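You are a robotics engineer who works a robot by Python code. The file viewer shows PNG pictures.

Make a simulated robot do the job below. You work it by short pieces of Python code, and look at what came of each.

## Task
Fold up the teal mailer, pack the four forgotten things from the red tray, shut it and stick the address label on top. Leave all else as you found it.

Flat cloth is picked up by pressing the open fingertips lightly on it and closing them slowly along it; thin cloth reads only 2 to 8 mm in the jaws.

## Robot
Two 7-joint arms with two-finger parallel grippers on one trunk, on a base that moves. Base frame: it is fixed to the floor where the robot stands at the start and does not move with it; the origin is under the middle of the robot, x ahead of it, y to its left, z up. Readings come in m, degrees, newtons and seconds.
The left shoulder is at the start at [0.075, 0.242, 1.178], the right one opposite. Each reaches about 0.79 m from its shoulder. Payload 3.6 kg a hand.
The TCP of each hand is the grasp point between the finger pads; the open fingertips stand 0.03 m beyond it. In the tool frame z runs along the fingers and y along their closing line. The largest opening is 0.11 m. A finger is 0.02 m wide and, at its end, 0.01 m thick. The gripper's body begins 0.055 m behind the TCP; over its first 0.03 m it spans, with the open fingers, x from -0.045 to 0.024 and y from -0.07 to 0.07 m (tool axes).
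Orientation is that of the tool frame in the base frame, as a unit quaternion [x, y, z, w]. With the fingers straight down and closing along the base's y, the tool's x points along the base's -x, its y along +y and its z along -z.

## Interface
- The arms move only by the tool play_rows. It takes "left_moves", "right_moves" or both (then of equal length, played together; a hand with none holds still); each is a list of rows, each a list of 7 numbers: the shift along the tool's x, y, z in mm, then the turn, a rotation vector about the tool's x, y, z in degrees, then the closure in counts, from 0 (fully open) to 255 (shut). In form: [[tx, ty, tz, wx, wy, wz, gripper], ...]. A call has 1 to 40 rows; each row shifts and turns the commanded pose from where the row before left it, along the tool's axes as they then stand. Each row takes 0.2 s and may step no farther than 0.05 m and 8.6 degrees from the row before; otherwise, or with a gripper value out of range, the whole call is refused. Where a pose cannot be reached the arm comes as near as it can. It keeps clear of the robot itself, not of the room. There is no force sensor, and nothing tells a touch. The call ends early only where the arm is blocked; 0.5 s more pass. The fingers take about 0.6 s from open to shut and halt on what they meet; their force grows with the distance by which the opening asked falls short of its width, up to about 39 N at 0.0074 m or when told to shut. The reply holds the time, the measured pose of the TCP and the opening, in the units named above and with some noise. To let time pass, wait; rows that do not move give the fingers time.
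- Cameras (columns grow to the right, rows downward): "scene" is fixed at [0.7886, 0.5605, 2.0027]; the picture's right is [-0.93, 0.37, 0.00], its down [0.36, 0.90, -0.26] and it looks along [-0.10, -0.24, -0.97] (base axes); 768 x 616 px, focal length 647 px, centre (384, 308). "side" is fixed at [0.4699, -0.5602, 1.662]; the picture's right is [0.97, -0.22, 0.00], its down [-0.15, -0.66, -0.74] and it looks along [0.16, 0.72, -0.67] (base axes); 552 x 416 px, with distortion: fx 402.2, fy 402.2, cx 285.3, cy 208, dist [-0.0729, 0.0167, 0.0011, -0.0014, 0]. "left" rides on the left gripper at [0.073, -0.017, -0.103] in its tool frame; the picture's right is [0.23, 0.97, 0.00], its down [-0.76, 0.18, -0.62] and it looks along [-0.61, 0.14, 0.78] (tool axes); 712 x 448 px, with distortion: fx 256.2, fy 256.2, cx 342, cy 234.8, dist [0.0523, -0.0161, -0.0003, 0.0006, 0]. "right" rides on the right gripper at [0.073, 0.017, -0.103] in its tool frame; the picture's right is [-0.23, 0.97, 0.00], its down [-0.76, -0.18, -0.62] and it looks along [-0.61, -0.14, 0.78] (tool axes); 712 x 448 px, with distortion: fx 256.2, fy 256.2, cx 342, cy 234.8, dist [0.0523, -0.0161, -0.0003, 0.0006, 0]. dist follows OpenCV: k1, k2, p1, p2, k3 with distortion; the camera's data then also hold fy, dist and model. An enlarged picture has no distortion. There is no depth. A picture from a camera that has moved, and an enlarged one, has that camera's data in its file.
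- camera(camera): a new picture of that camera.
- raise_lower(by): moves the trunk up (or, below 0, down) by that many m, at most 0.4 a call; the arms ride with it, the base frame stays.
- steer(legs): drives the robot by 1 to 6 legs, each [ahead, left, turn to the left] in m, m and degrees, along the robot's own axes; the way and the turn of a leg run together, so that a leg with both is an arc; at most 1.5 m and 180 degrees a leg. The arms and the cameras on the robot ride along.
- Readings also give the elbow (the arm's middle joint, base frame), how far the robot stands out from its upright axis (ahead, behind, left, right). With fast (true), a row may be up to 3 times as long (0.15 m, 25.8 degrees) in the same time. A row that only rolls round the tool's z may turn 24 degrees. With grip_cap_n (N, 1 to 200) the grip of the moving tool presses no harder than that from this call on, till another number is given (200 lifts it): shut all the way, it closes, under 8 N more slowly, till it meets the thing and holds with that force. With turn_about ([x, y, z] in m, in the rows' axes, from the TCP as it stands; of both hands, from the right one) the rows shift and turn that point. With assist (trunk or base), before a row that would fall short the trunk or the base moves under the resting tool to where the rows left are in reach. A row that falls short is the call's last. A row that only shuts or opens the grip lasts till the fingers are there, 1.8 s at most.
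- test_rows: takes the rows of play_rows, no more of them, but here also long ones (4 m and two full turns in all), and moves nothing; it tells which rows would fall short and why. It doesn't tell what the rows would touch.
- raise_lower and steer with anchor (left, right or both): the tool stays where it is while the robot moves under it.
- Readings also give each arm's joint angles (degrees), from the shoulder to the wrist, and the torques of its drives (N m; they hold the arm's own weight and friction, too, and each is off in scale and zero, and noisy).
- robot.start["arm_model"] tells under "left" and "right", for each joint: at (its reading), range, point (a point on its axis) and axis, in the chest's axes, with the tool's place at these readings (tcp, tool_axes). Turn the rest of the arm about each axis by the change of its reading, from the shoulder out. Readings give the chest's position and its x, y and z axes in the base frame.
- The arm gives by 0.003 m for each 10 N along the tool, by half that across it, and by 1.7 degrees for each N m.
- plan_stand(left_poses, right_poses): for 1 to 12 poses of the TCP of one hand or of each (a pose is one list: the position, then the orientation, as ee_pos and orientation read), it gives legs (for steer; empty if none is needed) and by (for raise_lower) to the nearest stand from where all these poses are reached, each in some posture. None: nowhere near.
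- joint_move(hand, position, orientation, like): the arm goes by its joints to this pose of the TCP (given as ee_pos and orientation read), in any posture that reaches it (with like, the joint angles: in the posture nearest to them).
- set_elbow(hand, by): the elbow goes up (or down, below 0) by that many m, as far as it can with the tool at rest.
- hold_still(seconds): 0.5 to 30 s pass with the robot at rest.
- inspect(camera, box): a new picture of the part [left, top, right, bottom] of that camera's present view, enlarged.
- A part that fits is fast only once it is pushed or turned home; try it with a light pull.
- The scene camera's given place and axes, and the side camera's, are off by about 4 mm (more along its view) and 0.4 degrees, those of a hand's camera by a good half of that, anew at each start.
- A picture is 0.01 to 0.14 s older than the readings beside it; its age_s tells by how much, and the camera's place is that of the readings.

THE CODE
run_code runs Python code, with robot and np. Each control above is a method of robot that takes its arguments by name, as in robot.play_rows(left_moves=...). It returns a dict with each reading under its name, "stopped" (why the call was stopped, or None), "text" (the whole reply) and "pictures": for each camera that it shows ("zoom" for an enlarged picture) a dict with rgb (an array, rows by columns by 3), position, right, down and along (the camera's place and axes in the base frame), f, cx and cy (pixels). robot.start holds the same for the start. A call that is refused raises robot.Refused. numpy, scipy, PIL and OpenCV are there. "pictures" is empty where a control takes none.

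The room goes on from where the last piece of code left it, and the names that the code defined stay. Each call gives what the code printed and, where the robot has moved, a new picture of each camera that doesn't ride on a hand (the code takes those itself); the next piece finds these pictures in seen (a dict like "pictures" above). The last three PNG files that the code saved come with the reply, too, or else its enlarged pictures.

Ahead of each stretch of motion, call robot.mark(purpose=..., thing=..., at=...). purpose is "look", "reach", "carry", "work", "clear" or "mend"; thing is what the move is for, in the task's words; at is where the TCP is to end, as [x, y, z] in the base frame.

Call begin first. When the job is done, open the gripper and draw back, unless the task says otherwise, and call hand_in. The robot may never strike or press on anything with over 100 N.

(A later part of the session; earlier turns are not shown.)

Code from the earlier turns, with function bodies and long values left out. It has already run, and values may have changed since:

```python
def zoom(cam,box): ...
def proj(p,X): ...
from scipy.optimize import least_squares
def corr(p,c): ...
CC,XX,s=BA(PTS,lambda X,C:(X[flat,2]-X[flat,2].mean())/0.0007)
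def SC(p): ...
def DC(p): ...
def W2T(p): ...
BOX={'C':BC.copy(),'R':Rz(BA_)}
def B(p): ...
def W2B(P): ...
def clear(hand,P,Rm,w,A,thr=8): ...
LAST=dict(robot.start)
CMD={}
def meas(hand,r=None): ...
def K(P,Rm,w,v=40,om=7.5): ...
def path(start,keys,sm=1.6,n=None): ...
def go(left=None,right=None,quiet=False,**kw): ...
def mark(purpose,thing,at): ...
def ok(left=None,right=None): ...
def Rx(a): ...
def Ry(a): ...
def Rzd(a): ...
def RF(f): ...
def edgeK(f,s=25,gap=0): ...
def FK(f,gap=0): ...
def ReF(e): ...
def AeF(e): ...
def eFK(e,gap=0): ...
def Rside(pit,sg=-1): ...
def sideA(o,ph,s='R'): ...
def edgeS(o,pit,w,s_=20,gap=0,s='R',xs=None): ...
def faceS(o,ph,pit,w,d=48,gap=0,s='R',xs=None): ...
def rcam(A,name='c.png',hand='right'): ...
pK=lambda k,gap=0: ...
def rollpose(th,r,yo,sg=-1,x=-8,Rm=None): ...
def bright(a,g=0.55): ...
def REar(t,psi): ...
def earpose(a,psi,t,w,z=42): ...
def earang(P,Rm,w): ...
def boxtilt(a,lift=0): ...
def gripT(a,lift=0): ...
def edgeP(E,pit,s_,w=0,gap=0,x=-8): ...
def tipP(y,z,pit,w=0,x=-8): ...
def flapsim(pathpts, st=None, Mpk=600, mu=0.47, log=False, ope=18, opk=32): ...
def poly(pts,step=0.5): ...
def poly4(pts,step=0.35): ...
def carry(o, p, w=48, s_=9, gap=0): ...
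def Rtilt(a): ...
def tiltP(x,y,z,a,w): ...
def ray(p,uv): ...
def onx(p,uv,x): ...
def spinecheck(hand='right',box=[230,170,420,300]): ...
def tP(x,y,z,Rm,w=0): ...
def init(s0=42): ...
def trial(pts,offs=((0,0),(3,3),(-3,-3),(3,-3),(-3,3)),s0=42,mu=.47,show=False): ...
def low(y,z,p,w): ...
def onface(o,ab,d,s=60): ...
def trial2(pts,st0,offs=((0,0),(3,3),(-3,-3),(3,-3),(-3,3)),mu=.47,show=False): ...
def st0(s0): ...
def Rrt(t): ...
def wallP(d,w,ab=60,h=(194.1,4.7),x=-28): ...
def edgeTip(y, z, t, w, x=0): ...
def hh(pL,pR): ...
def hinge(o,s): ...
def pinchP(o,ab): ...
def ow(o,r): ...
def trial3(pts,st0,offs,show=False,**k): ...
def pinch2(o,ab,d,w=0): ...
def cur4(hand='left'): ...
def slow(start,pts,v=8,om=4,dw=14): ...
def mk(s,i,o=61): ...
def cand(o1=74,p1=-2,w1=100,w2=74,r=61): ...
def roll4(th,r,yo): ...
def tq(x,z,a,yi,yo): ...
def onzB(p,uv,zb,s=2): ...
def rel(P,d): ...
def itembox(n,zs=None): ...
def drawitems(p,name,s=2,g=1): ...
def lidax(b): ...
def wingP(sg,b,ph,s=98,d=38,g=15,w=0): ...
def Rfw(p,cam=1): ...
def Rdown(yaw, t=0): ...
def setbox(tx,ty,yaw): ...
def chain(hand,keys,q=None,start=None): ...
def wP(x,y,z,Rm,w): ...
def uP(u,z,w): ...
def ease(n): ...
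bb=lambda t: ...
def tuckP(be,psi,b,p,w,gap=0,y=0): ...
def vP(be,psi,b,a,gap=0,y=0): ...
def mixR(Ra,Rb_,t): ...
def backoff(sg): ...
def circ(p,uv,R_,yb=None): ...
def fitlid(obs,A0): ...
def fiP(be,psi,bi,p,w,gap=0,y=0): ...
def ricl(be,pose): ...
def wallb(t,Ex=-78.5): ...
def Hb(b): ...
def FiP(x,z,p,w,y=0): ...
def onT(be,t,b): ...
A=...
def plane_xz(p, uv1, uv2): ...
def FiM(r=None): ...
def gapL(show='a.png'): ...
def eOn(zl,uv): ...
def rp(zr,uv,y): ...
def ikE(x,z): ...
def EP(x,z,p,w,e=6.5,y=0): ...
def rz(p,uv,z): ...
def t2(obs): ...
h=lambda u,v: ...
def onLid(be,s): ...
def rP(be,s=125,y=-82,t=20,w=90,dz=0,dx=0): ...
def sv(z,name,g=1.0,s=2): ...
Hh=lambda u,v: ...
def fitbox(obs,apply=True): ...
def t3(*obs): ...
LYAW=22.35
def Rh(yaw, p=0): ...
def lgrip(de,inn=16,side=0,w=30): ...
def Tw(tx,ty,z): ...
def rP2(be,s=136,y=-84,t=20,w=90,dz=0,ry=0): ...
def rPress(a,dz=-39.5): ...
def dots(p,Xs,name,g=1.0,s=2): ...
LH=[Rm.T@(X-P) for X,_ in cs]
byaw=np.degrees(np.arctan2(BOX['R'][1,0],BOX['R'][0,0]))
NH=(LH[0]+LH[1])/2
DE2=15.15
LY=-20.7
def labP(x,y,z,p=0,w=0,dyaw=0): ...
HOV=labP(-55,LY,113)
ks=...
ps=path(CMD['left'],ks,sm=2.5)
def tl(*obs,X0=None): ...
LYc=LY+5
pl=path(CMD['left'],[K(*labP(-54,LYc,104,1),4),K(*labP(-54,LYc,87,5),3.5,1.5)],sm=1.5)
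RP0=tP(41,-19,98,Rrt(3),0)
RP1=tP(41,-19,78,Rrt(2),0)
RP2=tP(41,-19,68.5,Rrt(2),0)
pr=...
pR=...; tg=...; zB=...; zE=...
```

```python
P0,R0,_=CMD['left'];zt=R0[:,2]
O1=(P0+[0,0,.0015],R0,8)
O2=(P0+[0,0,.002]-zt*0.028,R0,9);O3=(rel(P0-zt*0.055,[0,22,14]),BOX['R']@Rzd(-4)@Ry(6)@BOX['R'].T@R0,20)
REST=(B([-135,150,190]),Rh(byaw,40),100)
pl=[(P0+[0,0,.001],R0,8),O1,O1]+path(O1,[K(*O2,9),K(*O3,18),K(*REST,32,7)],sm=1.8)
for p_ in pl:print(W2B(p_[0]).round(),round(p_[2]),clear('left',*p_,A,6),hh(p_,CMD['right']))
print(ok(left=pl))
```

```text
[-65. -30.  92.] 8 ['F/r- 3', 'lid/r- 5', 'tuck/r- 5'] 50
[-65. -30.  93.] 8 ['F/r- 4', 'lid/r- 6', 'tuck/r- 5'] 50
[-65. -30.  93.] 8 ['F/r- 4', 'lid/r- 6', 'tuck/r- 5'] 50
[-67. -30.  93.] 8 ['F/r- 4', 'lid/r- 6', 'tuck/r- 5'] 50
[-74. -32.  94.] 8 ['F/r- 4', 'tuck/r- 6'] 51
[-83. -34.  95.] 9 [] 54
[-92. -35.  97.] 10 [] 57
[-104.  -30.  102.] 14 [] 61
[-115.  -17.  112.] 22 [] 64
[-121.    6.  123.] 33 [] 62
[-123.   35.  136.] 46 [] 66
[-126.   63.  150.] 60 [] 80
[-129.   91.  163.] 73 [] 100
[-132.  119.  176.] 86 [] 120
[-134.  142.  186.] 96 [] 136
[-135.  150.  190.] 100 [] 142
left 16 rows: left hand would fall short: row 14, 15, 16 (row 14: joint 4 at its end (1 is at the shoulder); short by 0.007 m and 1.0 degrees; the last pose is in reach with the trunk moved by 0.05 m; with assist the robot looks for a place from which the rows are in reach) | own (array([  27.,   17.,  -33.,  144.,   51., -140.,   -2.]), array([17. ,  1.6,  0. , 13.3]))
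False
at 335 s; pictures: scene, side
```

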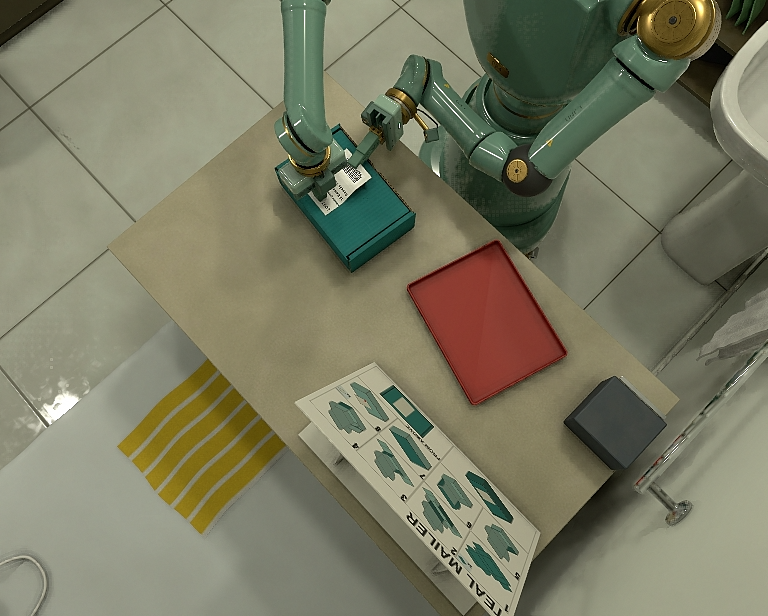

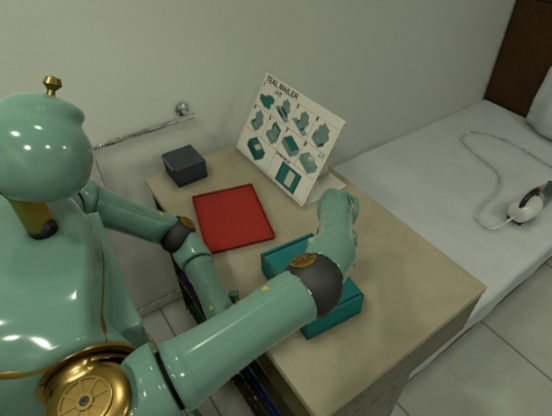

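```python
REST=(B([-85,195,160]),Rh(byaw+10,22),100);O4=(B([-112,70,138]),Rh(byaw+11,14),50)
pl=[(P0+[0,0,.001],R0,8),O1,O1]+path(O1,[K(*O2,9),K(*O3,18),K(*O4,30,7),K(*REST,34,7)],sm=1.8)
print([clear('left',*p_,A,12) for p_ in pl[7:]])
if ok(left=pl):
    mark('clear','address label',REST[0]);r=go(left=pl)
    zB=SC(zoom('scene',[280,110,430,250]));dots(zB,tg,'a.png',1.1)
    pR=corr(robot.camera(camera='right')['pictures']['right'],CC['R']);dots(pR,tg,'c.png',1.0)
```

```text
[['F/f- 11'], [], [], [], [], [], [], [], [], []]
left 17 rows: every row is in reach | own (array([  28.,   40.,  -49.,  138.,   13., -104.,    7.]), array([0. , 0. , 6.2, 6.9]))
t 339.6 rows 17
left B [-86.1 193.6 159.8] err mm [-1.1 -1.4 -0.2] deg [0.2 0.  0.3] w 100.1 q [66, 50, -90, 138, 29, -118, 42]
right B [ 41.2 -19.8 101.7] err mm [0.2 0.3 3.2] deg [-0.2 -0.3 -0.1] w 0.0 q [102, 0, -119, 53, 135, -81, -16]
at 340 s; pictures: scene, side, a.png, c.png
```

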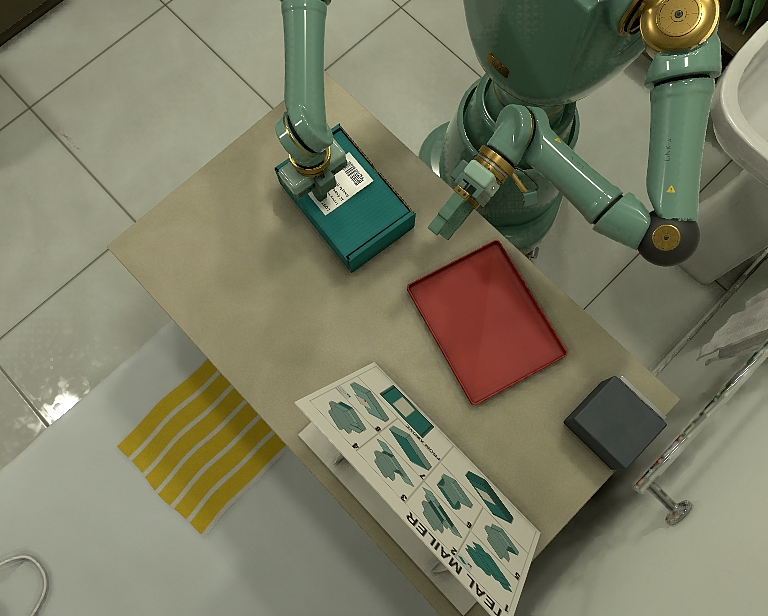

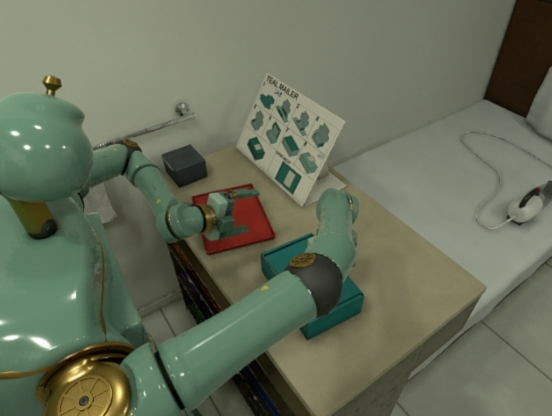

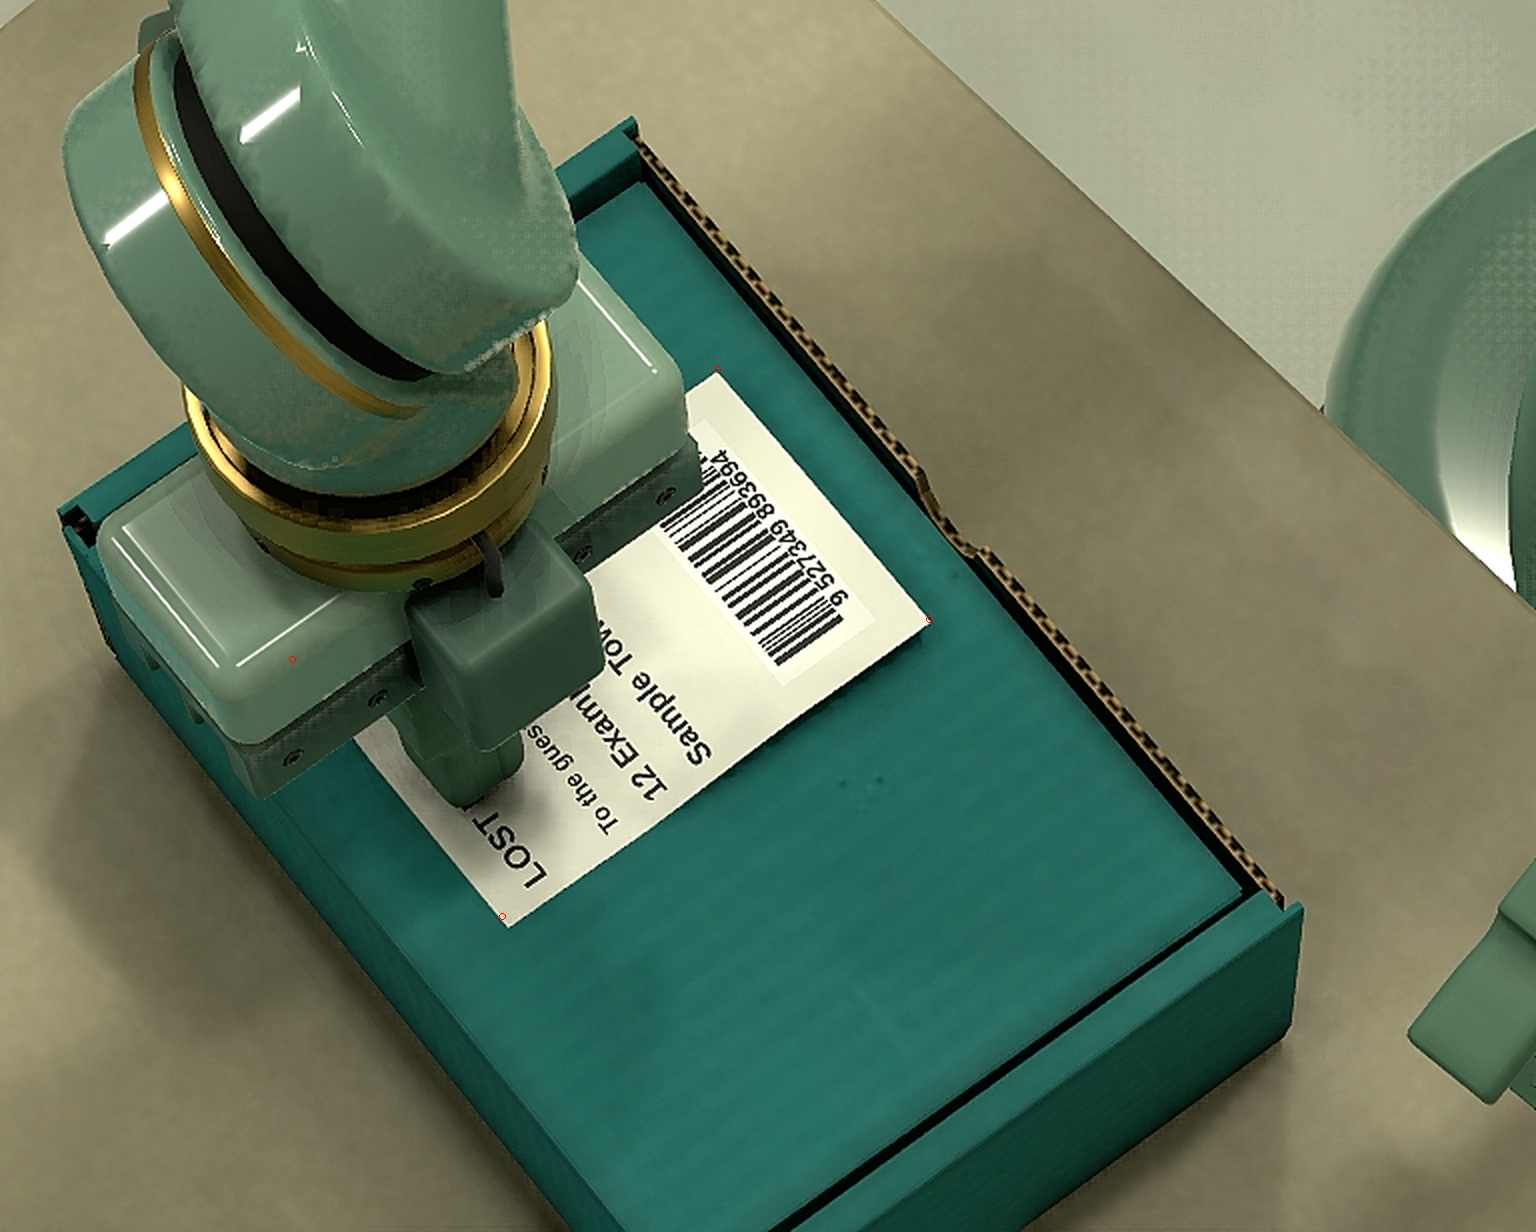

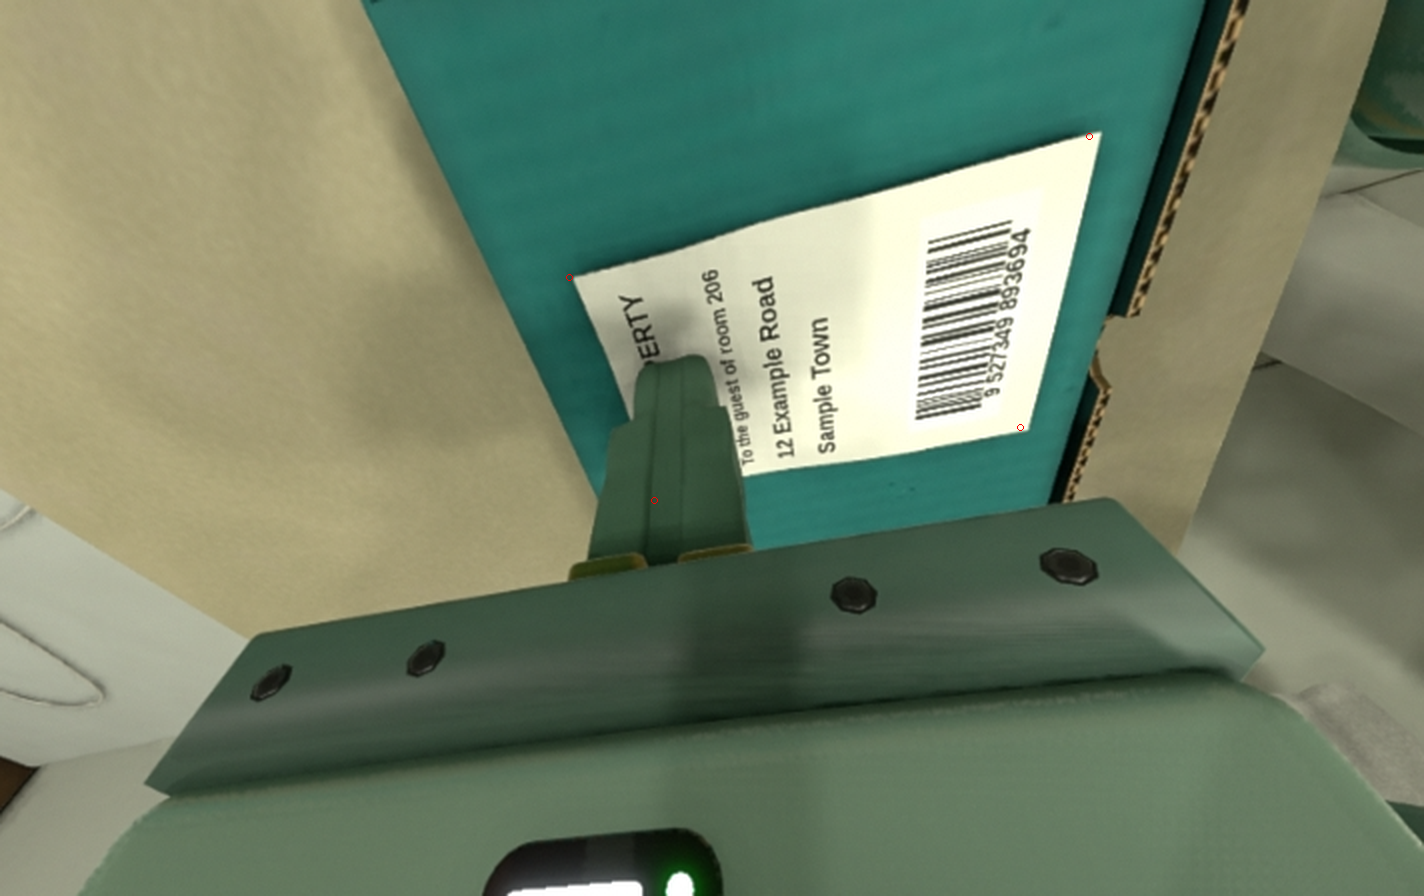

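```python
zE=DC(zoom('side',[240,225,350,320]));sv(zE,'a.png',1.3)
def rub(x,y,dz=-3.8,ry=-9):
    Rm=BOX['R']@Ry(ry)@BOX['R'].T@Rrt(0);zl=71.5-(41-x)*0.045
    ex=np.array([0,10,30.]) if (BOX['R'].T@Rm)[0,1]<0 else np.array([0,-10,30.])
    return B([x,y,zl+dz])-Rm@ex/1000,Rm,0
ks=[K(*rub(22,-6),7,3),K(*rub(0,0),11),K(*rub(-49,0),11),K(*rub(-49,-38),11),K(*rub(47,-38),12)]
pr=path(CMD['right'],ks,sm=1.5)
print(len(pr),min(hh(CMD['left'],p_) for p_ in pr[::3]));print(ok(right=pr))
```

```text
23 104
right 23 rows: every row is in reach | own (array([  85.,    7.,  -82.,   63.,   99., -101.,   -2.]), array([ 0. ,  0. , 24.2,  7.9]))
True
at 340 s; pictures: scene, side, a.png
```

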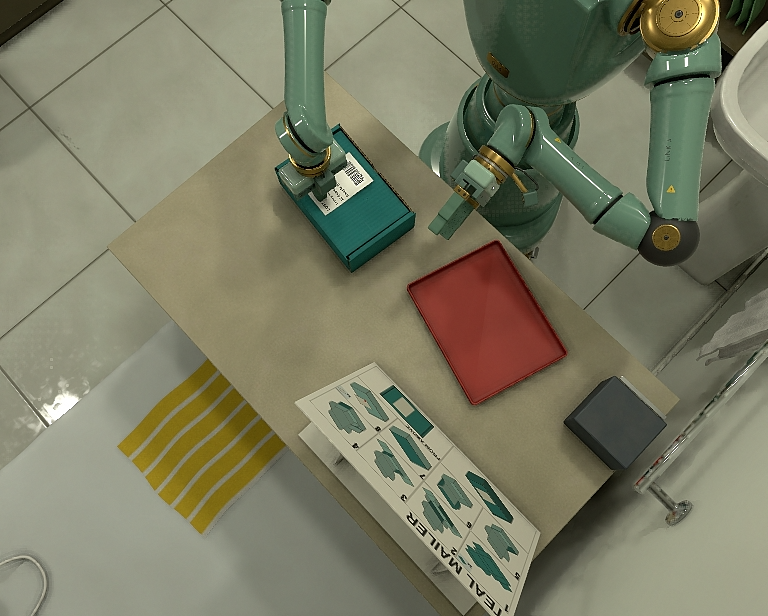

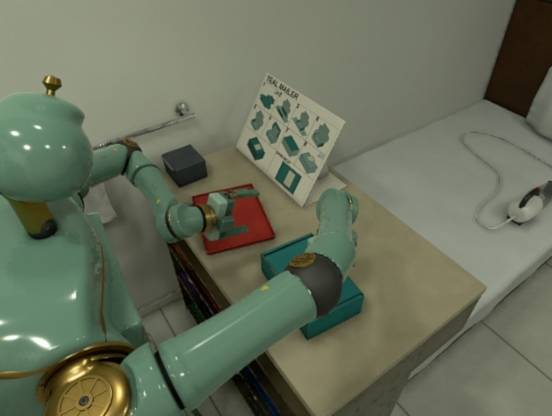

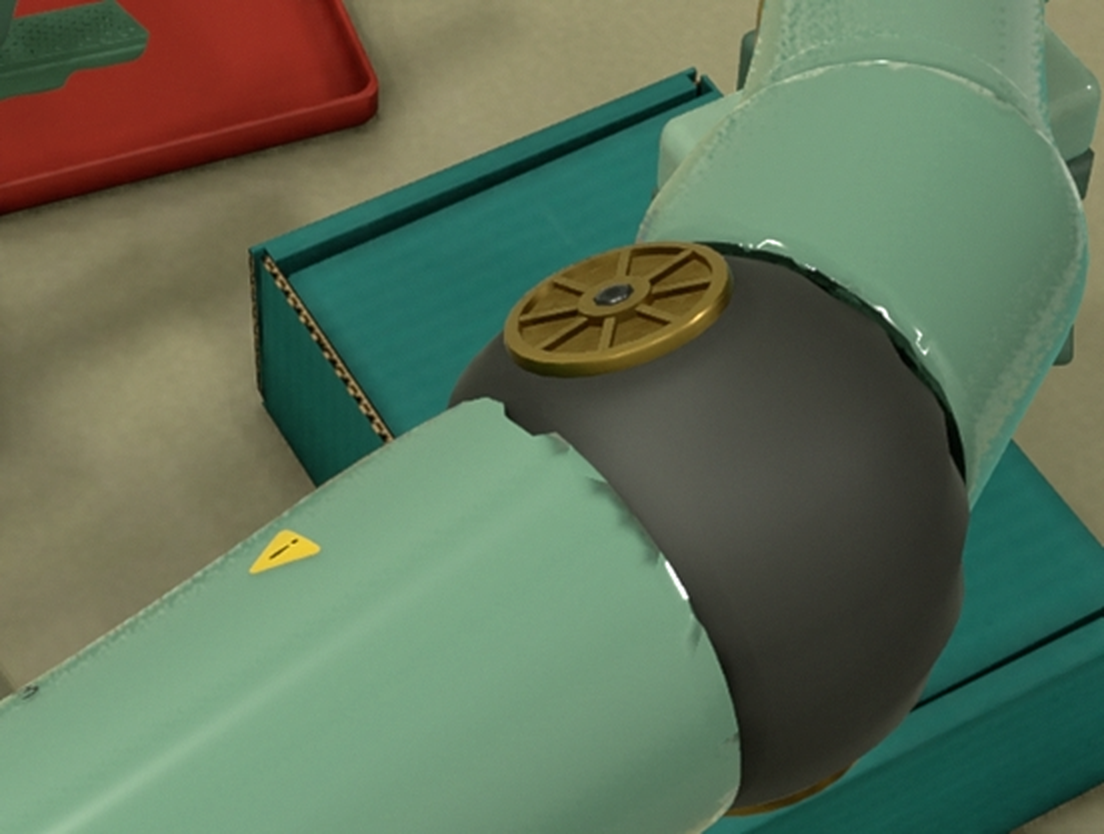

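```python
pr=path(CMD['right'],ks[:3],sm=1.5)
mark('work','address label',pr[-1][0]);r=go(right=pr)
zB=SC(zoom('scene',[280,110,430,250]));dots(zB,tg,'a.png',1.1)
pR=corr(robot.camera(camera='right')['pictures']['right'],CC['R']);dots(pR,tg,'c.png',1.0)
```

```text
t 342.5 rows 12
left B [-85.9 193.5 159.7] err mm [-0.9 -1.5 -0.3] deg [0.2 0.  0.3] w 100.1 q [66, 50, -89, 138, 29, -118, 42]
right B [-41.1  -0.1  99.6] err mm [ 2.7 -0.1  4.8] deg [-0.  -0.8  0.1] w 0.0 q [113, 2, -125, 86, 116, -66, 11]
at 342 s; pictures: scene, side, a.png, c.png
```

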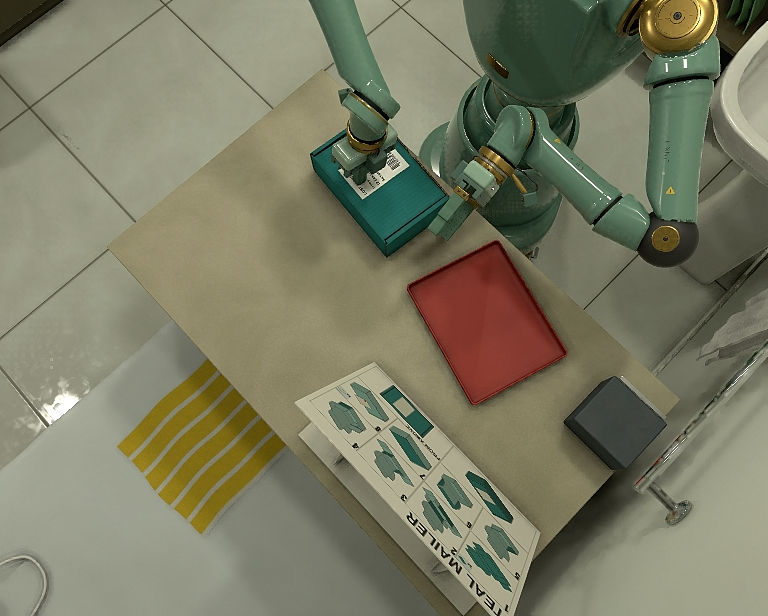

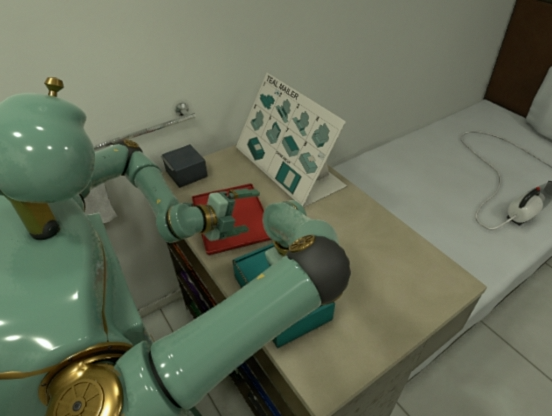

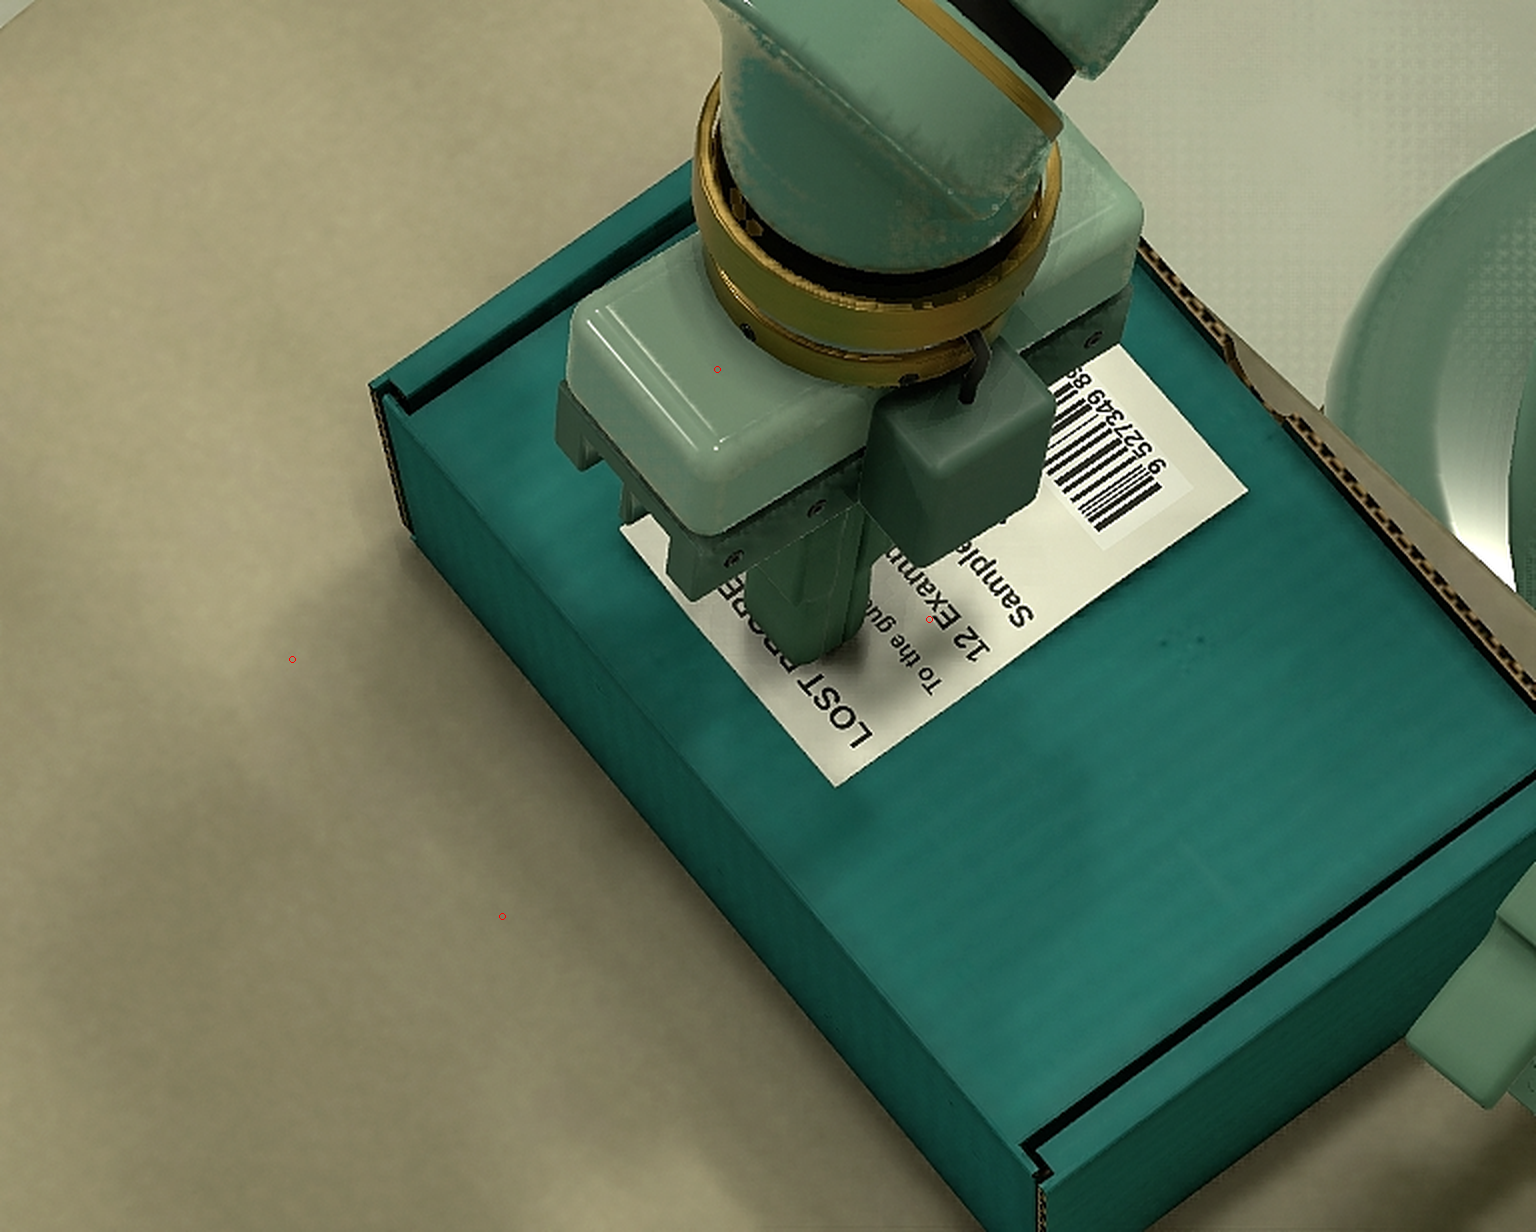

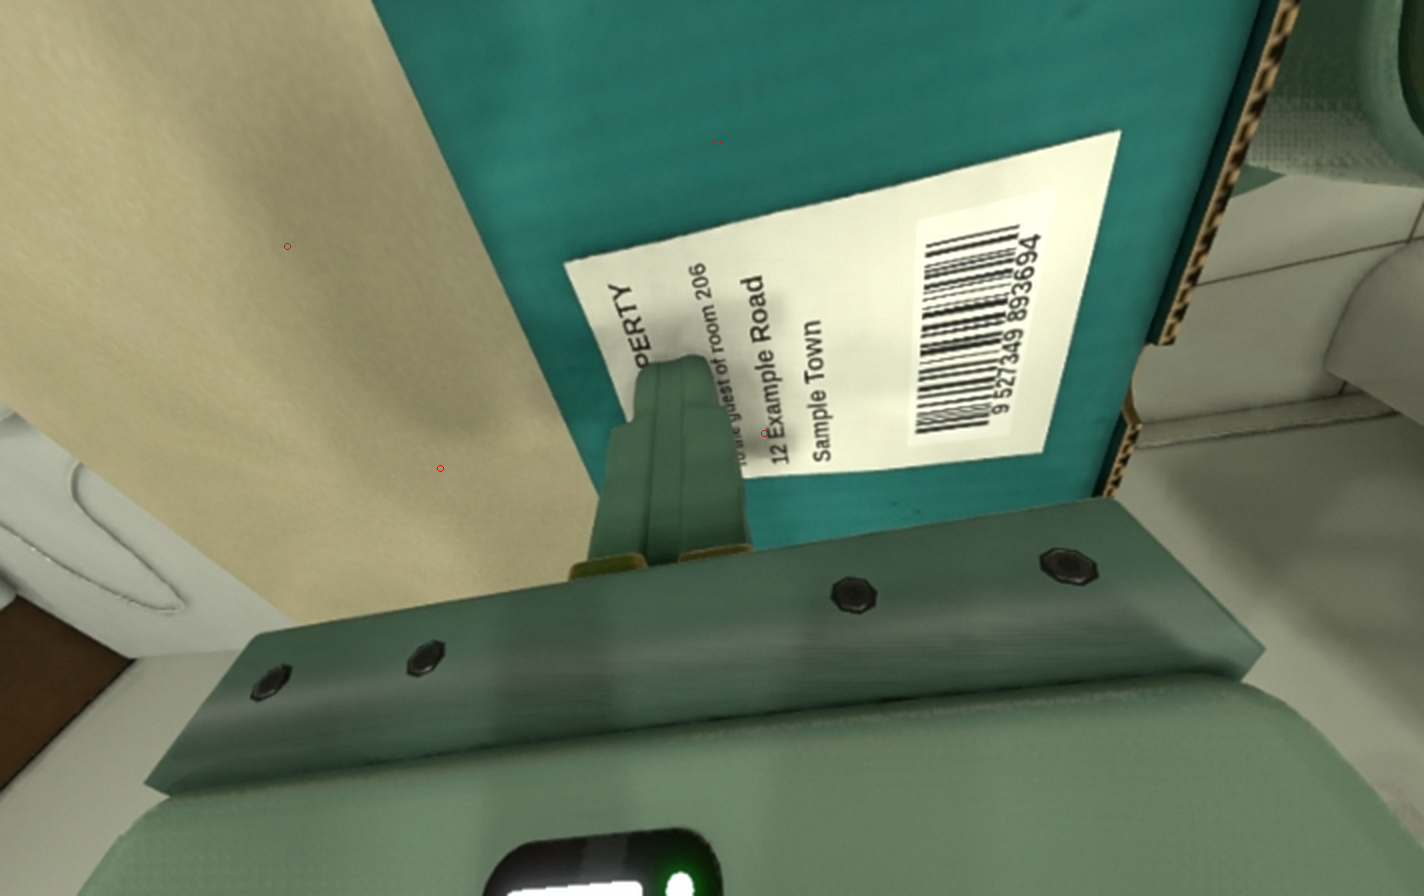

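```python
zS=SC(zoom('scene',[295,100,470,270]));sv(zS,'a.png',1.3)
print('tip',W2B(meas('right')[0]+meas('right')[1][:,2]*.03).round(1))
zD=DC(zoom('side',[220,230,345,355]));sv(zD,'b.png',1.3)
```

```text
tip [-36.   -0.1  70. ]
at 342 s; pictures: a.png, b.png
```

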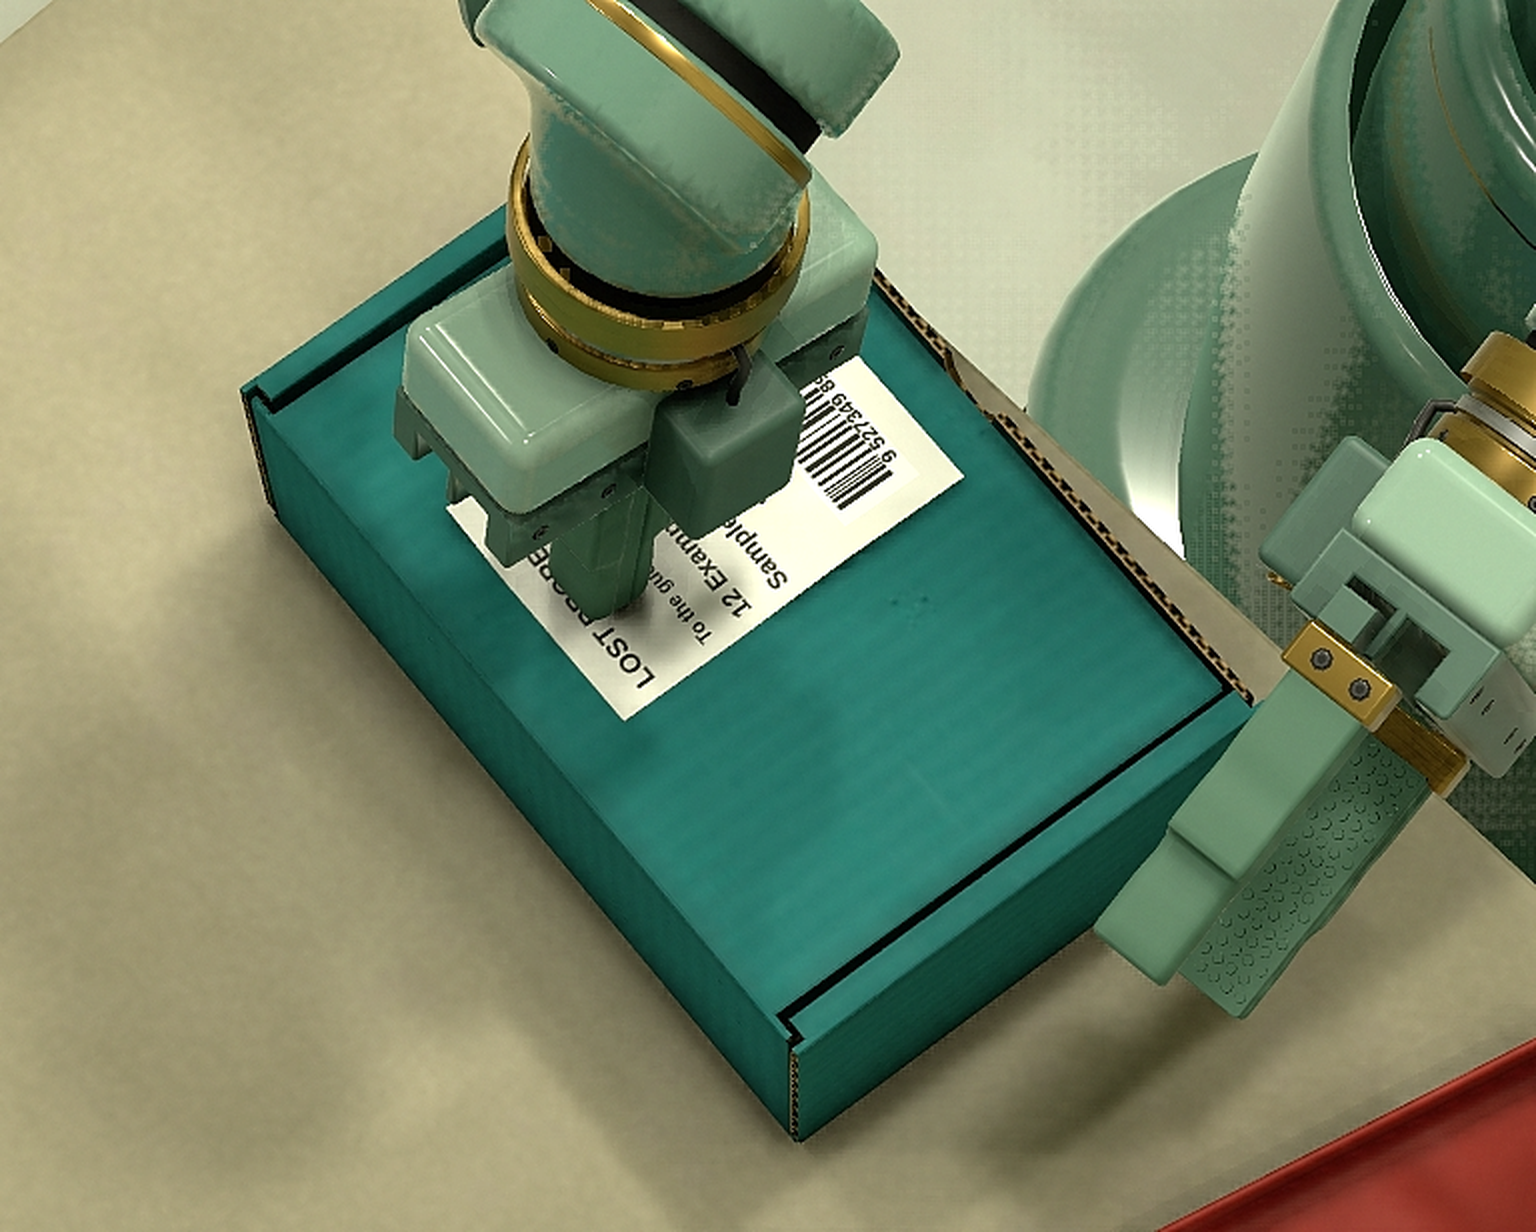

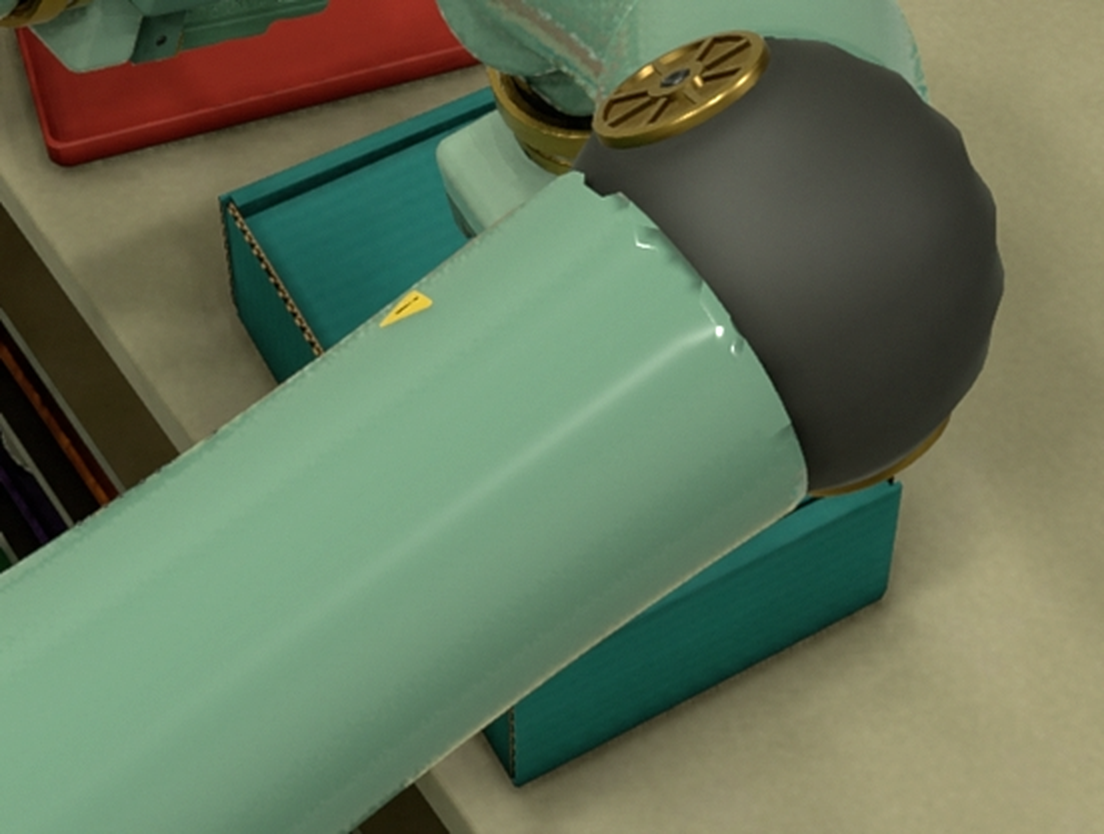

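```python
fitbox([(zS,(76.5,121.5,72),Hh(802,1052)),(zS,(76.5,-121.5,72),Hh(243,389)),(zS,(76.5,121.5,0),Hh(800,1140)),(zD,(-76.5,-121.5,0),Hh(519,786)),(zD,(76.5,-121.5,0),Hh(884,597)),(zD,(-76.5,121.5,72),Hh(220,197))])
print(W2T(BOX['C']),[W2T(B([-79,y,0])).round(3) for y in(-122,122)])
print('lid FL',tl((zS,Hh(1225,689)),(zD,Hh(246,221))),'wall',tl((zS,Hh(1251,700)),(zD,Hh(231,205))))
P,Rm=meas('right');print('tip',W2B(P+Rm[:,2]*.03).round(1))
Pr,Rr,_=CMD['right'];tgt=(rel(Pr,[68,-10,0.5]),Rr,0)
pr=path(CMD['right'],[K(*tgt,10)],sm=2)
if ok(right=pr):
    mark('mend','teal mailer',tgt[0]);r=go(right=pr)
    zS=SC(zoom('scene',[265,100,440,280]));sv(zS,'a.png',1.3)
    zD=DC(zoom('side',[240,225,370,355]));sv(zD,'b.png',1.3)
    pR=corr(robot.camera(camera='right')['pictures']['right'],CC['R']);sv(pR,'c.png')
```

```text
shift [-72.6  16.7   0. ] yaw 0.3 res [ 1.7 -1.4 -2.9 -6.7  2.8  1.1  2.3 -1.9  0.8 -2.2  0.6 -6.3]
[0.1093 0.2908 0.803 ] [array([0.019, 0.177, 0.803]), array([0.043, 0.42 , 0.803])]
lid FL (array([-73.8, 108.3,  62.3]), array([-0.9,  0.2, -0.9, -0.1])) wall (array([-76.2, 115.9,  65.4]), array([-0.7,  0.1, -0.7, -0.1]))
tip [ 36.5 -17.   70. ]
right 9 rows: every row is in reach | own (array([ 90.,   6., -93.,  68., 103., -95.,   4.]), array([ 0. ,  0. , 27.1,  6.4]))
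t 344.5 rows 9
left B [-13.1 177.9 160. ] err mm [-1.7 -0.5 -0. ] deg [0.2 0.  0.3] w 100.1 q [66, 50, -89, 138, 29, -118, 42]
right B [ 96.4 -26.3  99.7] err mm [-0.2  0.5  4.4] deg [0.  0.1 0.3] w 0.0 q [107, 1, -121, 68, 122, -72, -4]
at 345 s; pictures: scene, side, a.png, b.png, c.png
```

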